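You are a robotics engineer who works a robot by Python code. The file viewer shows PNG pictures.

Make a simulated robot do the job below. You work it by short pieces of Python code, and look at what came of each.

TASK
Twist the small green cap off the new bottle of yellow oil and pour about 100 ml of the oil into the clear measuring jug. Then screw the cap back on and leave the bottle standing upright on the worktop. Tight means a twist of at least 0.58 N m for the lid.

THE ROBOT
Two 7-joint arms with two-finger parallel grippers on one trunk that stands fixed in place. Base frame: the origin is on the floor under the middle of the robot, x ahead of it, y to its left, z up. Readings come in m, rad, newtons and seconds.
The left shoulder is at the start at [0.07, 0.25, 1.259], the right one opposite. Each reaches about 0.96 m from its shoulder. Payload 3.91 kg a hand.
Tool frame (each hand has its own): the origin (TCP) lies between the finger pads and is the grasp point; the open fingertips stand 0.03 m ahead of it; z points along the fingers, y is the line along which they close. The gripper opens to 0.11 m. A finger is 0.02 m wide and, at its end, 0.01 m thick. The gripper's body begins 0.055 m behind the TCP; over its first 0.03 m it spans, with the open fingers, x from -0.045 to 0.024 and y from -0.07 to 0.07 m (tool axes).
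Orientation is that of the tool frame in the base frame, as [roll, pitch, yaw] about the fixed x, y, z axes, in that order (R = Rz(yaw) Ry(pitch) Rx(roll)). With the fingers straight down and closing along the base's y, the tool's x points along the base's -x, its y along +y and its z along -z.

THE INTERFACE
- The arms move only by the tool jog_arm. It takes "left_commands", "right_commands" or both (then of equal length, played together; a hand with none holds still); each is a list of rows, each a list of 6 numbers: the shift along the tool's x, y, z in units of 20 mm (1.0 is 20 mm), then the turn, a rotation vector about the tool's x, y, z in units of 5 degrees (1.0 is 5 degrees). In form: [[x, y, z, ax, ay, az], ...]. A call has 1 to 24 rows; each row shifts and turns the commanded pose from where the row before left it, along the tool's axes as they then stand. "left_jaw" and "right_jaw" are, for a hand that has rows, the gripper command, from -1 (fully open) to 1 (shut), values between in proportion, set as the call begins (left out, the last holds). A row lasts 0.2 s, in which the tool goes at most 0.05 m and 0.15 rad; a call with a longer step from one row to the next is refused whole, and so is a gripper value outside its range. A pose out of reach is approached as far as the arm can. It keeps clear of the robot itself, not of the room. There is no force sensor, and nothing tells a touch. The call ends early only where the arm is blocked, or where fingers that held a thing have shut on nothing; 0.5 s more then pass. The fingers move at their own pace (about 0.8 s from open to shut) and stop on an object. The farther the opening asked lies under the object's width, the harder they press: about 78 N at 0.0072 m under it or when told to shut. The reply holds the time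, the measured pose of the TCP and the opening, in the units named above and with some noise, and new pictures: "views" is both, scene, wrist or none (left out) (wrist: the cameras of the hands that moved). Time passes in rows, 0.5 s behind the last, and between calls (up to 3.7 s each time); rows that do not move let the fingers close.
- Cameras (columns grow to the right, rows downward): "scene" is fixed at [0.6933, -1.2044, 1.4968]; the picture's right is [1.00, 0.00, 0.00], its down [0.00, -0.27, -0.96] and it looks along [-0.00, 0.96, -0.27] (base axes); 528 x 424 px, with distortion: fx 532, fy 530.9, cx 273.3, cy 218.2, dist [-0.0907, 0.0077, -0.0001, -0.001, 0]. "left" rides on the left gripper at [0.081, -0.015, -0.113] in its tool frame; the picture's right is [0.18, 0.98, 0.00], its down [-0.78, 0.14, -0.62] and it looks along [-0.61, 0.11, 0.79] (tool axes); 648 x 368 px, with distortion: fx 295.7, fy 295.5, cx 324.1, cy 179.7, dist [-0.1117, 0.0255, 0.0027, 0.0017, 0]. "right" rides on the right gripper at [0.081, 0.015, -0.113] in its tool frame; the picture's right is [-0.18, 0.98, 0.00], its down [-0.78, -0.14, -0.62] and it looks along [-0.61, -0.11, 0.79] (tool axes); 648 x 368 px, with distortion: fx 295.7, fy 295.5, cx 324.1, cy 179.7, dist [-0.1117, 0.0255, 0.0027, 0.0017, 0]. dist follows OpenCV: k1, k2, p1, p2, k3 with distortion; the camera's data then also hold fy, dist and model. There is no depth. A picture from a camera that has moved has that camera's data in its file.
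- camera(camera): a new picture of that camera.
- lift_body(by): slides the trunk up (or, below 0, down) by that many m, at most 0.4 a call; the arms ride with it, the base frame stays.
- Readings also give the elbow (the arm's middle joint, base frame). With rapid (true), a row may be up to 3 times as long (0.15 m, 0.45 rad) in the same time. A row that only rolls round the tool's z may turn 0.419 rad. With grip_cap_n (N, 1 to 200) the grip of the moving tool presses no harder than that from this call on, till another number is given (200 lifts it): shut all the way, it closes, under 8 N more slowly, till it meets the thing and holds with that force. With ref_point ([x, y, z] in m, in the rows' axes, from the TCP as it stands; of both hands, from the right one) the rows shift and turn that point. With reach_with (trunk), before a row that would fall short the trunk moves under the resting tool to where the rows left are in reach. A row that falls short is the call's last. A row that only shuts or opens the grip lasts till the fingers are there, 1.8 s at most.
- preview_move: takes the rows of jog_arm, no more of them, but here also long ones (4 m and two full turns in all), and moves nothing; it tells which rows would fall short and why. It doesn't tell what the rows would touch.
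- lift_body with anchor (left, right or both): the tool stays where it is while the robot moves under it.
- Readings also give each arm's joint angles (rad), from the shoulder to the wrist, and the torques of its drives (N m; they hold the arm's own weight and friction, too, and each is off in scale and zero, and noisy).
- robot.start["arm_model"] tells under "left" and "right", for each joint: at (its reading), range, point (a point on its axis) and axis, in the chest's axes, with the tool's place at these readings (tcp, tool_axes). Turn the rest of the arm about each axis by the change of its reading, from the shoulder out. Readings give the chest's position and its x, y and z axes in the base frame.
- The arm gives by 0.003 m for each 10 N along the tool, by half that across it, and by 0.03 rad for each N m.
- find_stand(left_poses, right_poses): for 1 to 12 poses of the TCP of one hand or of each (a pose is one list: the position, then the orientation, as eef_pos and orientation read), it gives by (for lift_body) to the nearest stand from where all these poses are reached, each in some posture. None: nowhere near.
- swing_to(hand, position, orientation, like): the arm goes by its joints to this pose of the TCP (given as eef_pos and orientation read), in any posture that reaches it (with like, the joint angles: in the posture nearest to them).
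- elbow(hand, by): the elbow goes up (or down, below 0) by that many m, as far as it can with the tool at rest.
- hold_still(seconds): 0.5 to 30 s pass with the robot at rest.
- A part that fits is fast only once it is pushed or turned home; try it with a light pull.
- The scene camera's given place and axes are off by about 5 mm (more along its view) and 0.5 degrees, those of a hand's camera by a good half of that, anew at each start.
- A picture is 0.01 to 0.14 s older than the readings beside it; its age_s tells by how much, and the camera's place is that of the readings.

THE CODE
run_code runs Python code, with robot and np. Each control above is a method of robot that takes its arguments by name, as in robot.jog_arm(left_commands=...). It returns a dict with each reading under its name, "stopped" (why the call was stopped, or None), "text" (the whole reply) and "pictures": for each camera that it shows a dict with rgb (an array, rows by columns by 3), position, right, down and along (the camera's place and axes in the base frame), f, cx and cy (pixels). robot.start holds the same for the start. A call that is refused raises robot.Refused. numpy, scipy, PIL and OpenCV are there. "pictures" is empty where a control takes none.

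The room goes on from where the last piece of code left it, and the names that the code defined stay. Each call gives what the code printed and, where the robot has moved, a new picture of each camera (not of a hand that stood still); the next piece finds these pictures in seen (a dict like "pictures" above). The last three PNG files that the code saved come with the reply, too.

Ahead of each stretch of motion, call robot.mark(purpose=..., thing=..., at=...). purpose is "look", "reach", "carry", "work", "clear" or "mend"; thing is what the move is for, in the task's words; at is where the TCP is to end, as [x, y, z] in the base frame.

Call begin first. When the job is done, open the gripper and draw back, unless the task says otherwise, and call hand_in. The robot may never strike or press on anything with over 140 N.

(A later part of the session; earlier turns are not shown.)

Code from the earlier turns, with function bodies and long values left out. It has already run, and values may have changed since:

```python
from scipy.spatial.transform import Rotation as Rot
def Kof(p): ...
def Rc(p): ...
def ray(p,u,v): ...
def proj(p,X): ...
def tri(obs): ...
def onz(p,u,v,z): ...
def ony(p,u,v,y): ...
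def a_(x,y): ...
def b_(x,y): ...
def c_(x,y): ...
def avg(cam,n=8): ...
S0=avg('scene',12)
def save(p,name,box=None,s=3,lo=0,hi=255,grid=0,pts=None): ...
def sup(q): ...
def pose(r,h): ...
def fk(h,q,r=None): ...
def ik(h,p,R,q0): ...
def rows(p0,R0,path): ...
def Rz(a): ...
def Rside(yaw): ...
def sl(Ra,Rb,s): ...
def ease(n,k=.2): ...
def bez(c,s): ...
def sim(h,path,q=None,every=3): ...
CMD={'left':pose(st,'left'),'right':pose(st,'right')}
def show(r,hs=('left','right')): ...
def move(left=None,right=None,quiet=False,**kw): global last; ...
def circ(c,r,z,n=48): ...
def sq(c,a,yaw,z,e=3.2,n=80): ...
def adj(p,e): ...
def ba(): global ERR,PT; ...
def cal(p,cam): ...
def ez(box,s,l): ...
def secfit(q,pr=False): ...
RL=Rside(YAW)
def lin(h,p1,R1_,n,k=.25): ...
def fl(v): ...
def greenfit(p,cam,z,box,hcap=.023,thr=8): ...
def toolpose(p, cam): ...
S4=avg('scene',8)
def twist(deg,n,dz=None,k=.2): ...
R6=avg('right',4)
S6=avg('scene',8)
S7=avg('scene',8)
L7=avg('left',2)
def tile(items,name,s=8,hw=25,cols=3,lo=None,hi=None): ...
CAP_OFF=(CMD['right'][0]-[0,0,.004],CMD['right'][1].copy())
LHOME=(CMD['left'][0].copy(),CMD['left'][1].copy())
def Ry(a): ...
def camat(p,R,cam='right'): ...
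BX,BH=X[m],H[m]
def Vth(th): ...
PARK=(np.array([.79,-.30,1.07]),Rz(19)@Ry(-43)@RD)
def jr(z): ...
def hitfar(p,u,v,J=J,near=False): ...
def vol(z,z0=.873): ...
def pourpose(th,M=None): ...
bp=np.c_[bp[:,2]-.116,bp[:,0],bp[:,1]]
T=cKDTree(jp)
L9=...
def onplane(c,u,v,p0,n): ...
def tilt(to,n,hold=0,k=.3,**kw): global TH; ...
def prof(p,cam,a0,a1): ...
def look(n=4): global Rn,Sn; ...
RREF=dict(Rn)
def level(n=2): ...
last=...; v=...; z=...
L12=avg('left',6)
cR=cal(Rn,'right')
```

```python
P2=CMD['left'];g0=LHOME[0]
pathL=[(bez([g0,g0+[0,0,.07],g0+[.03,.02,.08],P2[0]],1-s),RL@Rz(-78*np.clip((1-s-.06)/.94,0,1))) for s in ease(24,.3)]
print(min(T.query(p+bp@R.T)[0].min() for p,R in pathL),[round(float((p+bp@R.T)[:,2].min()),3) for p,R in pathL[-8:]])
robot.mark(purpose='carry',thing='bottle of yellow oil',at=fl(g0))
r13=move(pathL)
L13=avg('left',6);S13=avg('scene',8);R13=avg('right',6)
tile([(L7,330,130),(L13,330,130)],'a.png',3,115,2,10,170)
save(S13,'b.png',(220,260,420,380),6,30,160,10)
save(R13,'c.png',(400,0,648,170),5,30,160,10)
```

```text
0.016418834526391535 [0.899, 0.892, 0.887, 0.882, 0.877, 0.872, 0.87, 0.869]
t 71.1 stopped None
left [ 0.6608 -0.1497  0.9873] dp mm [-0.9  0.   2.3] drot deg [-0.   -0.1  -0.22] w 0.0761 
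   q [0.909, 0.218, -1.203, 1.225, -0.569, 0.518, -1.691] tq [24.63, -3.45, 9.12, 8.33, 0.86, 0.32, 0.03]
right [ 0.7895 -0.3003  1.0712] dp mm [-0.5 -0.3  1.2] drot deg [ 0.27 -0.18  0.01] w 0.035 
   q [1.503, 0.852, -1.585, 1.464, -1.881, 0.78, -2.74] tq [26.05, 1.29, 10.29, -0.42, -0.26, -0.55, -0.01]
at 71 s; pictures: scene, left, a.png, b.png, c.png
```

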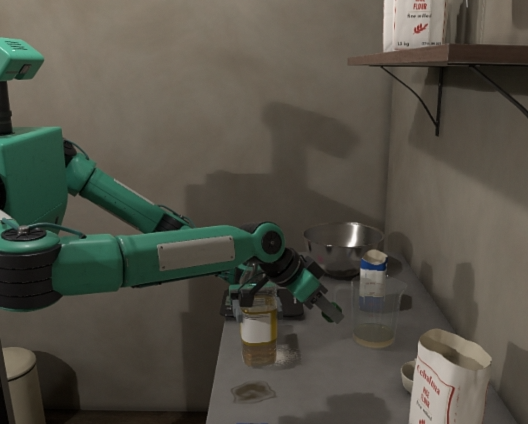

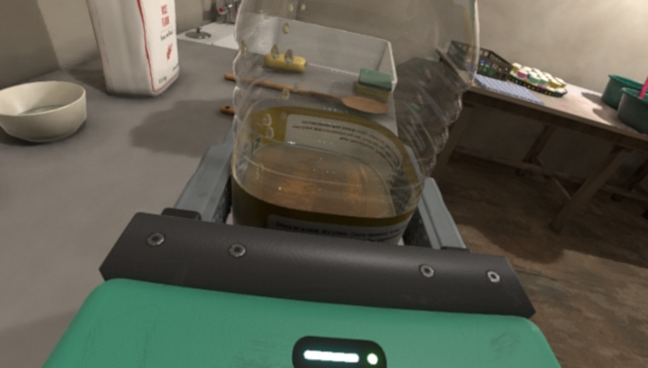

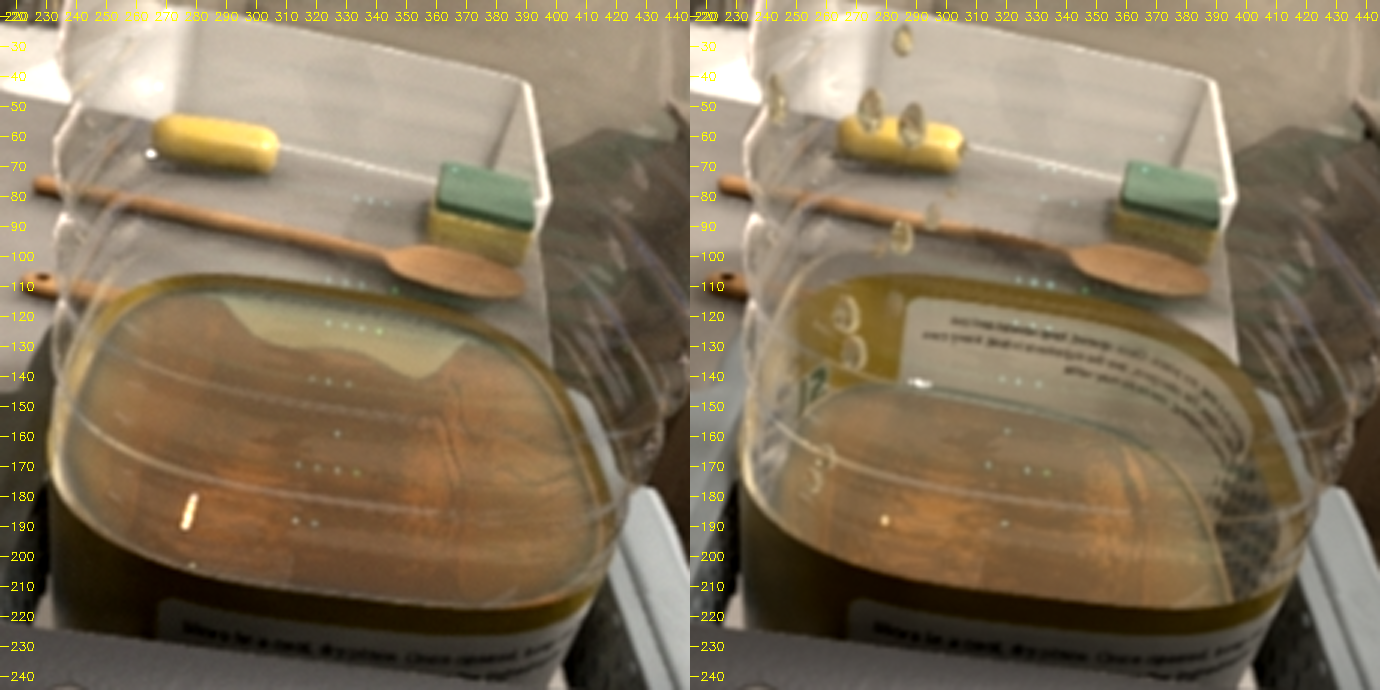

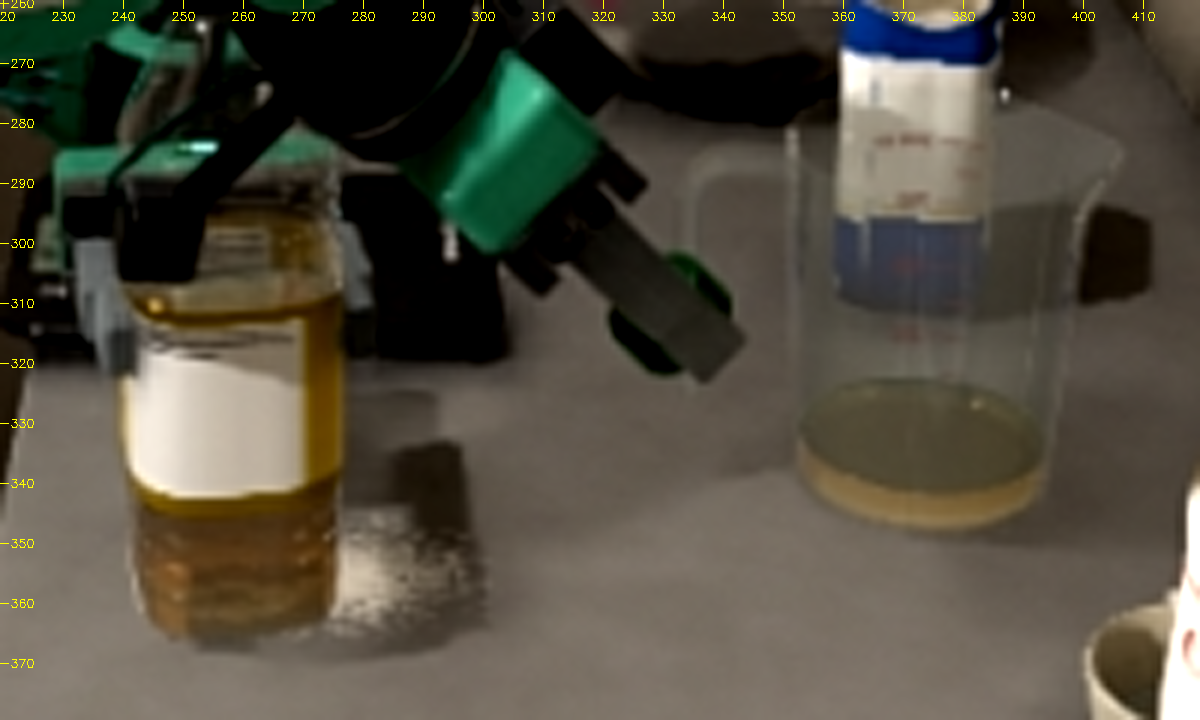

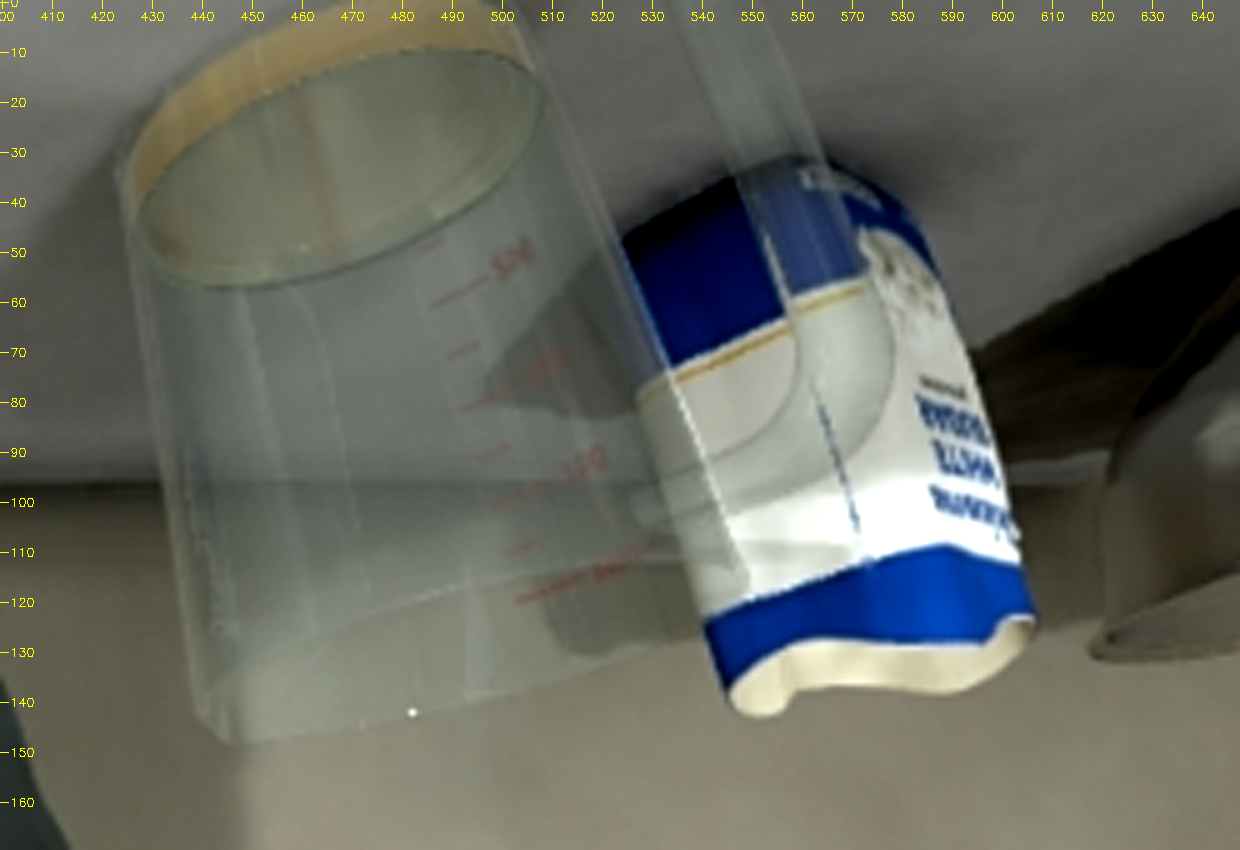

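```python
zs_=[]
for Lp,uv in [(L7,(316,113.5)),(L13,(312,146))]:
    p,R=toolpose(Lp,'left');X=onplane(cal(Lp,'left'),*uv,p+.0385*R[:,2],R[:,2]);zs_.append((R.T@(X-p))[0])
print('level drop',zs_[0]-zs_[1],'ml',(zs_[0]-zs_[1])*5270)
up=CAP_OFF[0]+[-.0015,0,.024]
pathR=[(bez([up,up+[0,0,.06],[.72,-.31,1.22],PARK[0]],1-s),sl(CAP_OFF[1],PARK[1],(1-s+1e-12)**1.3)) for s in ease(18,.25)]
robot.mark(purpose='carry',thing='small green cap',at=fl(CAP_OFF[0]))
r14=move(None,pathR)
R14=avg('right',6);S14=avg('scene',8)
p,R=toolpose(R14,'right');print(p)
tile([(S7,258,245),(S14,258,245)],'a.png',12,24,2,0,150)
save(R14,'b.png',(275,60,375,180),9,0,160,10,np.r_[proj(cal(R14,'right'),circ(p[:2],.0175,1.123)),proj(cal(R14,'right'),circ(p[:2],.0178,p[2]-.03))])
```

```text
level drop 0.02093627190309199 ml 110.33415292929479
t 74.9 stopped None
left [ 0.6605 -0.1494  0.9873] dp mm [-1.2  0.3  2.3] drot deg [-0.   -0.05 -0.16] w 0.0761 
   q [0.909, 0.22, -1.204, 1.227, -0.571, 0.515, -1.688] tq [24.37, -1.79, 7.47, 7.44, 0.45, 0.19, -0.05]
right [ 0.6615 -0.1496  1.1848] dp mm [-1.   0.5  1.1] drot deg [ 0.07 -0.16 -0.24] w 0.035 
   q [1.792, 0.518, -1.604, 1.44, -1.396, 1.667, -2.82] tq [27.78, -0.09, 9.48, -1.79, -0.09, 0.02, 0.05]
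[ 0.6633 -0.1494  1.1844]
at 75 s; pictures: scene, right, a.png, b.png
```

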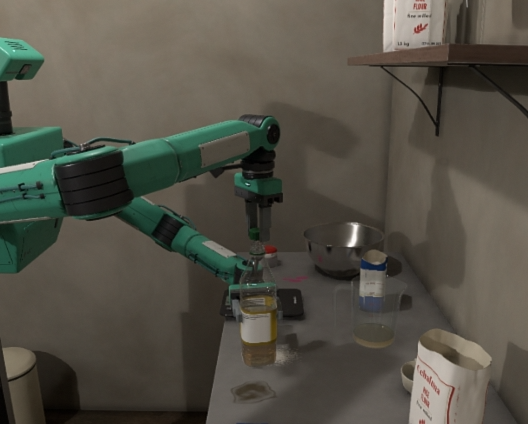

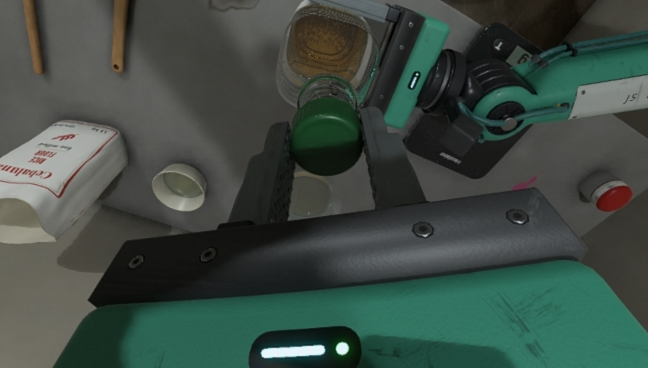

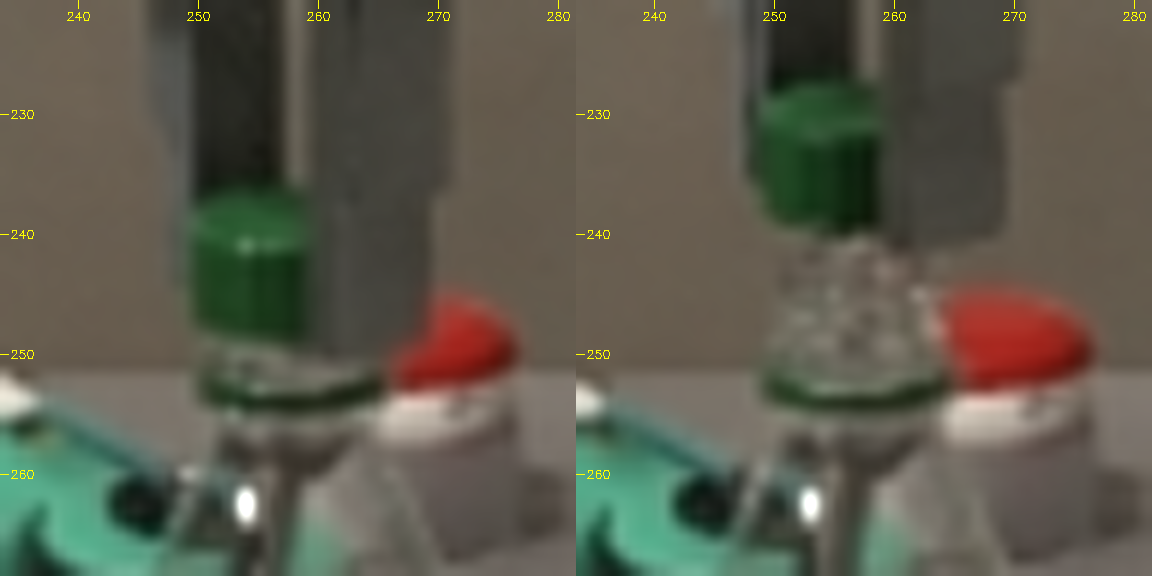

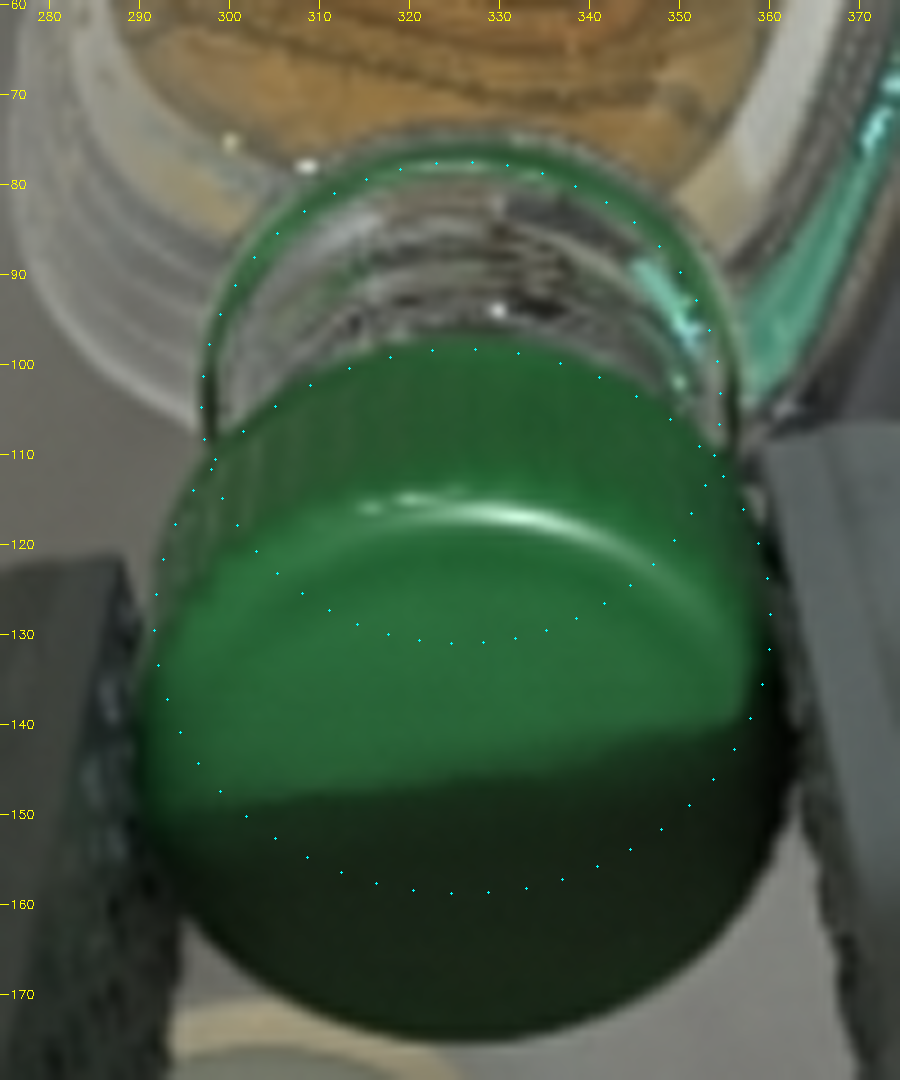

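```python
seat=np.r_[CMD['right'][0][:2]+[-.0004,.0005],CAP_OFF[0][2]-.0015]
robot.mark(purpose='carry',thing='small green cap',at=fl(seat))
r15=move(None,lin('right',seat,CAP_OFF[1],7,.35))
R15=avg('right',3);S15=avg('scene',6)
robot.mark(purpose='work',thing='small green cap',at=fl(seat-[0,0,.0025]))
r16=move(None,twist(-240,18));TW=240
R16=avg('right',3);S16=avg('scene',6)
tile([(S6,258,250),(S15,258,250),(S16,258,250)],'a.png',11,20,3,0,150)
tile([(R6,326,130),(R15,326,130),(R16,326,130)],'b.png',4,55,3,0,150)
```

```text
t 76.5 stopped None
left [ 0.6604 -0.1492  0.9873] dp mm [-1.3  0.5  2.3] drot deg [-0.11 -0.19 -0.34] w 0.0762 
   q [0.909, 0.218, -1.203, 1.227, -0.569, 0.517, -1.688] tq [23.75, -3.12, 7.89, 7.37, 0.62, 0.45, -0.1]
right [ 0.6604 -0.1486  1.1597] dp mm [-1.7  1.   1.5] drot deg [ 0.   -0.07 -0.24] w 0.035 
   q [1.773, 0.525, -1.632, 1.459, -1.408, 1.627, -2.815] tq [24.8, -0.33, 7.37, -1.66, -0.29, 0.04, 0.04]
t 80.4 stopped None
left [ 0.6611 -0.1493  0.9874] dp mm [-0.6  0.4  2.4] drot deg [ 0.03  0.16 -0.11] w 0.0762 
   q [0.915, 0.22, -1.208, 1.225, -0.567, 0.517, -1.681] tq [23.3, -2.74, 6.8, 8.42, 0.37, 0.73, -0.43]
right [ 0.661  -0.1499  1.1587] dp mm [-1.1 -0.3  2.5] drot deg [ 0.18  0.3  -0.15] w 0.035 
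   q [1.939, 0.497, -1.897, 1.457, -1.232, 1.468, 1.33] tq [27.4, -0.63, 8.24, -4.19, -0.63, -0.34, 0.0]
at 80 s; pictures: scene, right, left, a.png, b.png
```

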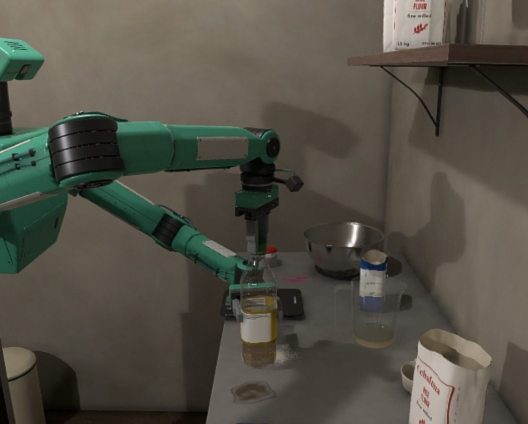

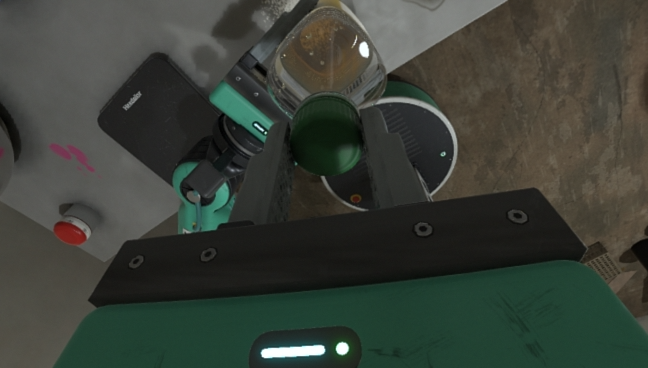

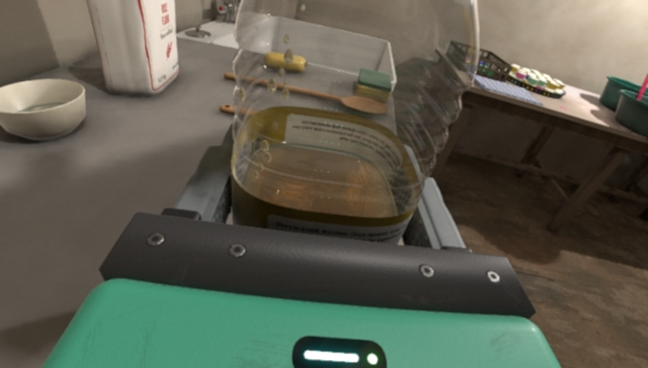

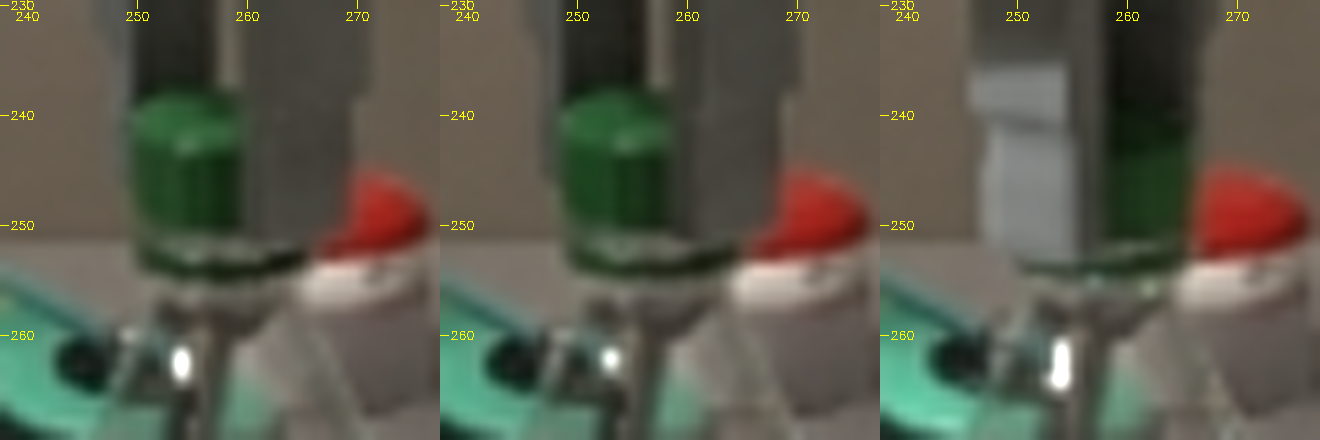

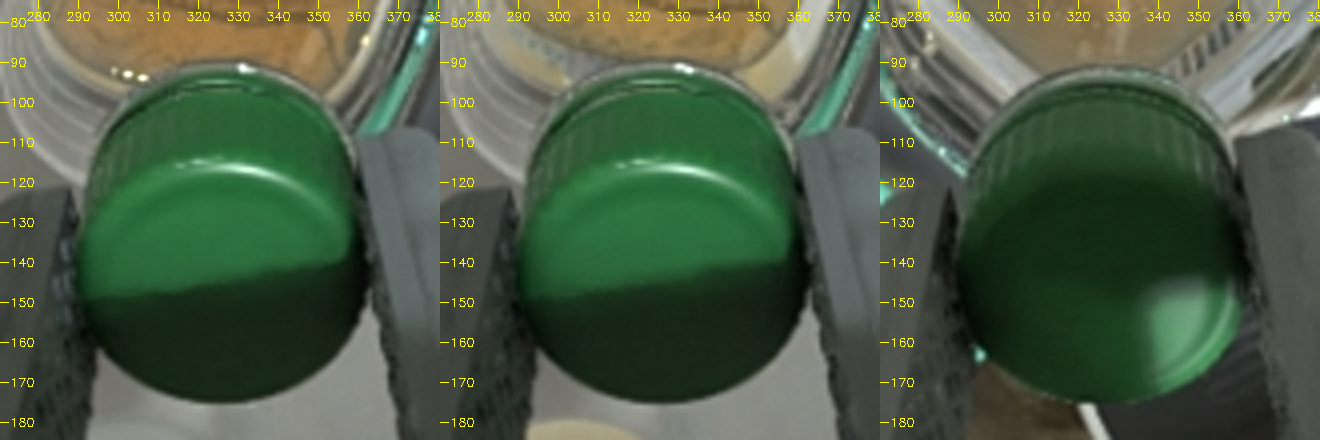

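```python
robot.mark(purpose='work',thing='small green cap',at=fl(CMD['right'][0]))
step=28
while TW<334:
    step=min(step,334-TW)
    r=move(None,twist(-step,max(1,int(round(step/7))),dz=-.002*step/360),quiet=True,grip_cap_n=50);TW+=step
    tq=r['right_joint torques'][6];p,R=pose(r,'right')
    print(TW,'tq7',tq,'q7',r['right_joint angles'][6],'lag',np.degrees(Rot.from_matrix(R@CMD['right'][1].T).as_rotvec()).round(2),r['right_gripper_width'],r['left_joint torques'])
    if abs(tq)>=.9 or r['stopped']: break
    step=14 if abs(tq)<.2 else 5
R17=avg('right',3);S17=avg('scene',6)
tile([(S4,258,250),(S17,258,250)],'a.png',11,20,2,0,150)
```

```text
268 tq7 0.53 q7 1.791 lag [0.25 0.15 0.86] 0.0353 [24.05, -3.87, 7.79, 7.76, 0.66, 0.34, -0.26]
273 tq7 0.51 q7 1.88 lag [0.14 0.2  0.65] 0.0353 [23.41, -4.29, 7.53, 7.54, 0.54, 0.14, -0.34]
278 tq7 1.42 q7 1.934 lag [0.05 0.39 2.55] 0.0353 [23.72, -4.12, 7.48, 7.64, 0.7, -0.48, -0.23]
at 83 s; pictures: scene, right, left, a.png
```

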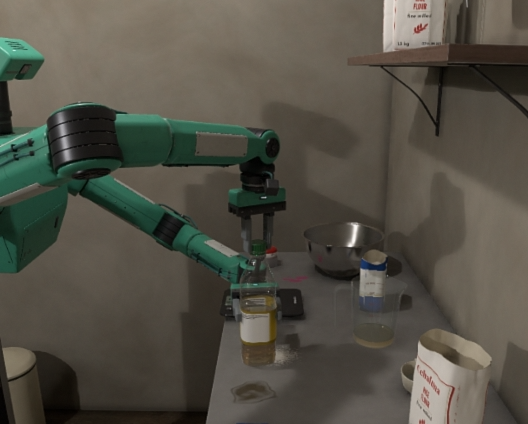

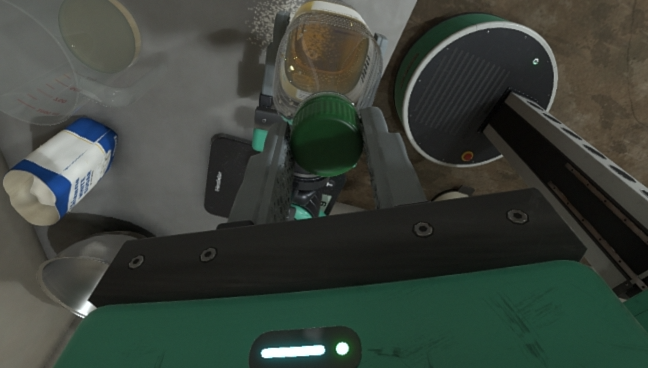

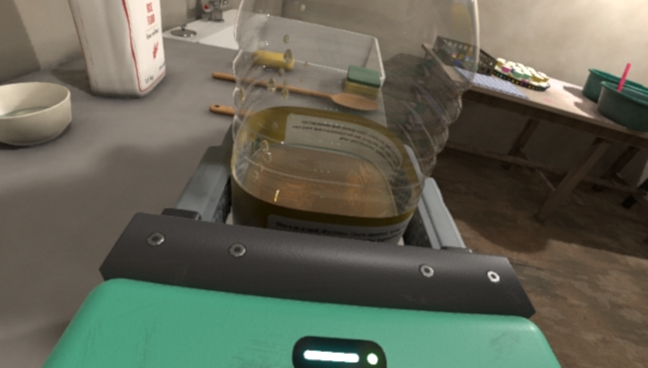

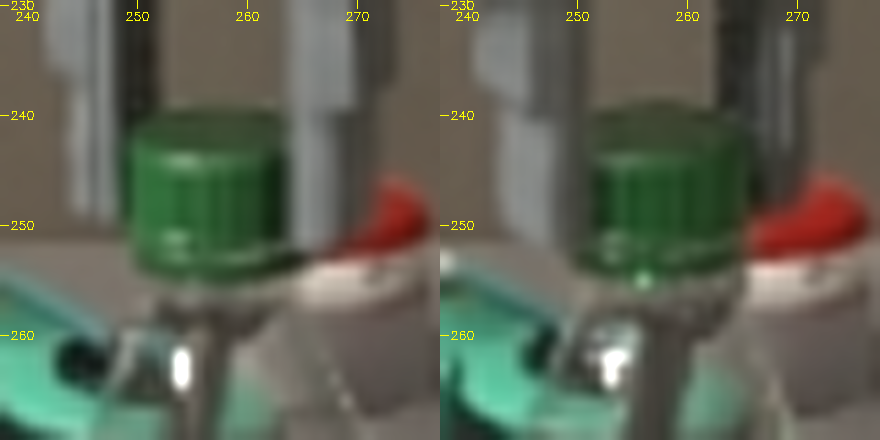

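```python
pR,RR=CMD['right'];pL,RLc=CMD['left']
endR=np.array([.55,-.29,1.29]);endL=pL-.16*RLc[:,2]+[-.03,0,.09]
robot.mark(purpose='clear',thing='small green cap',at=fl(endR))
move(None,[CMD['right']],right_jaw=-.4,quiet=True)
robot.mark(purpose='clear',thing='bottle of yellow oil',at=fl(endL))
upR=pR+[0,0,.04]
move([CMD['left']]*4,lin('right',upR,RR,4),left_jaw=-1)
ss=ease(14,.3)
assert last['left_gripper_width']>.105
r18=move([(bez([pL,pL-.10*RLc[:,2],pL-.15*RLc[:,2]+[0,0,.02],endL],s),RLc) for s in ss],[(bez([upR,upR+[0,0,.06],endR],s),RR) for s in ss],right_jaw=-1)
S18=avg('scene',12)
save(S18,'a.png',(200,215,500,424),4,10,170,20)
a=S18['rgb'];b=S0['rgb'];k=np.median(a[220:]/np.maximum(b[220:],1))
save(128+2*(a/k-b),'b.png',(200,215,500,424),4)
```

```text
t 84.9 stopped None
left [ 0.661  -0.1482  0.985 ] dp mm [-0.7  1.5  0. ] drot deg [-0.02 -0.04 -0.16] w 0.1101 
   q [0.908, 0.216, -1.203, 1.222, -0.569, 0.518, -1.689] tq [23.61, -1.6, 6.86, 6.39, 0.45, 0.1, -0.04]
right [ 0.6597 -0.1484  1.197 ] dp mm [-2.4  1.2  1. ] drot deg [ 0.25 -0.11 -0.25] w 0.0771 
   q [2.026, 0.476, -1.941, 1.436, -1.157, 1.482, 1.97] tq [26.9, -1.5, 8.98, -4.16, -0.03, 0.01, 0.02]
t 88.3 stopped None
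left [0.6057 0.0077 1.0766] dp mm [-1.  -0.6  1.6] drot deg [-0.02 -0.04 -0.16] w 0.1101 
   q [0.962, 0.675, -1.204, 1.71, -0.506, 0.475, -1.527] tq [19.86, 2.83, 8.48, 4.57, 0.48, 0.0, -0.1]
right [ 0.5485 -0.2898  1.2893] dp mm [-1.5  0.2 -0.7] drot deg [ 0.25 -0.11 -0.25] w 0.1101 
   q [2.271, 0.876, -1.922, 1.751, -1.112, 1.689, 1.929] tq [19.23, -6.94, 8.62, -4.6, -0.1, 0.15, 0.02]
at 88 s; pictures: scene, right, left, a.png, b.png
```

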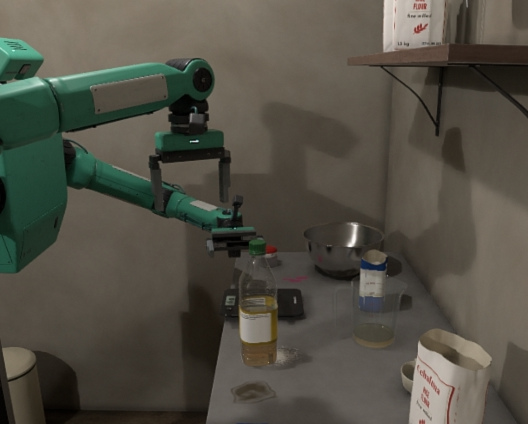

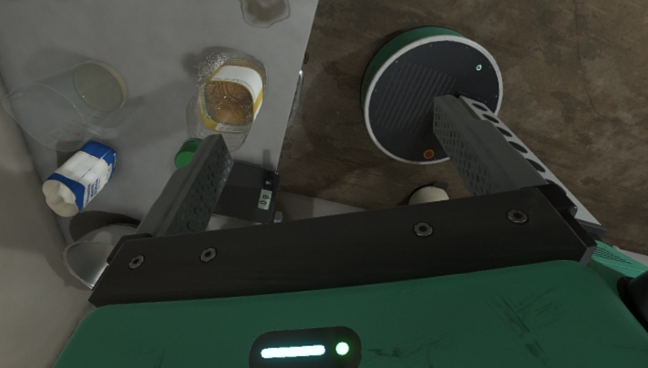

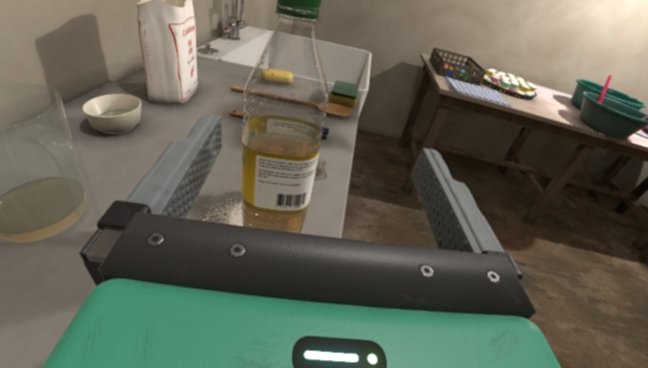

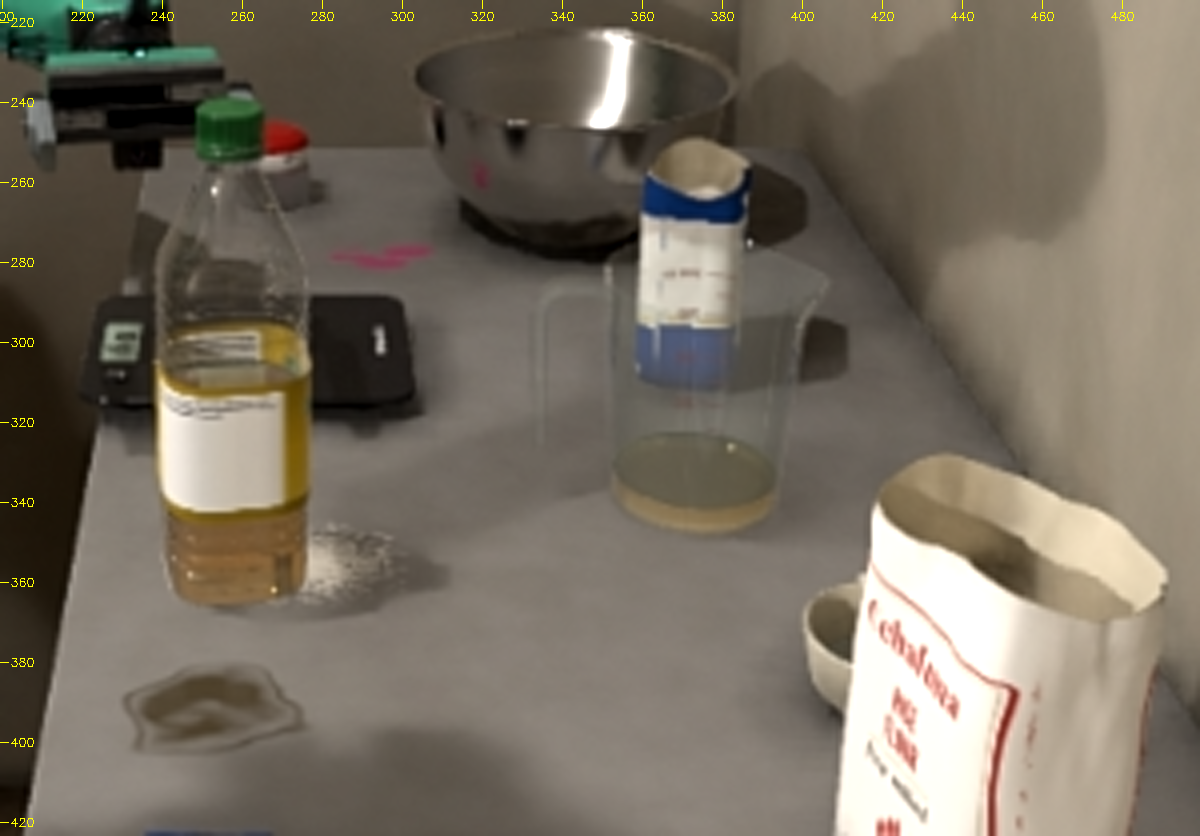

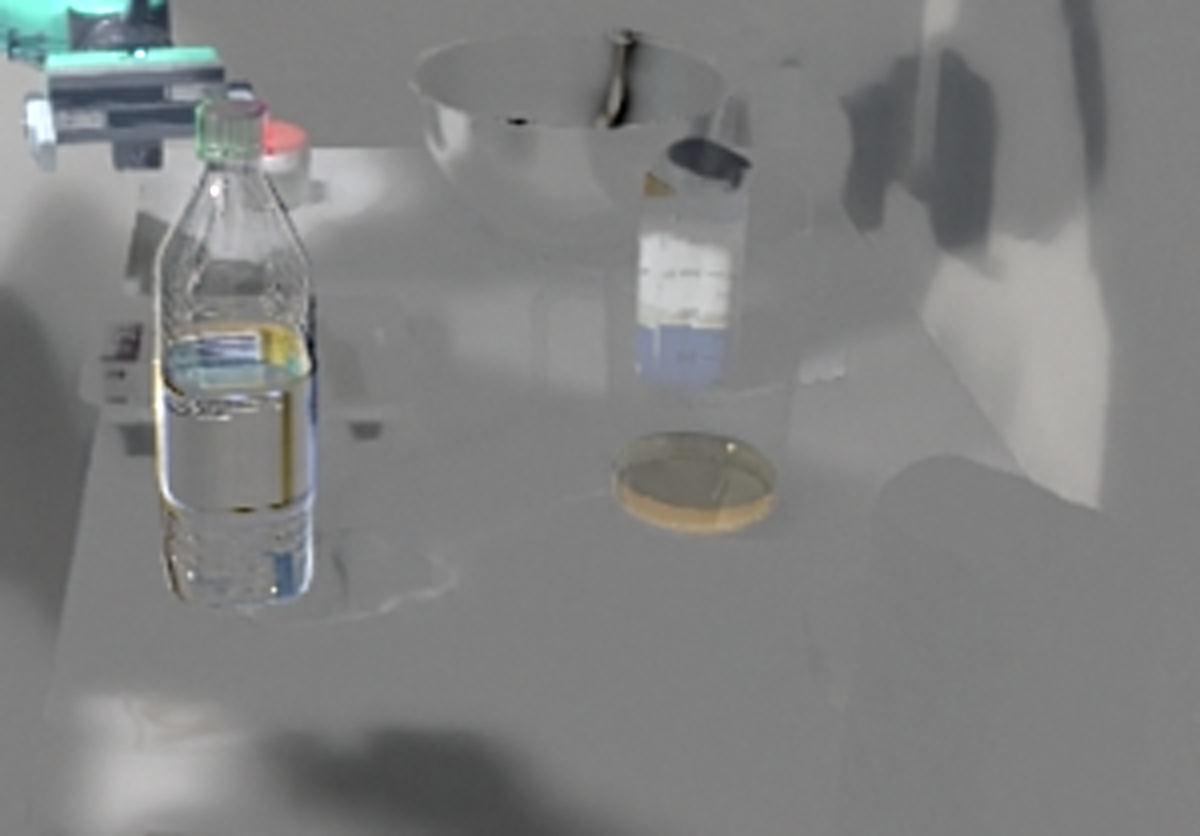

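Request:
hand_in()

```text
Handed in.
```

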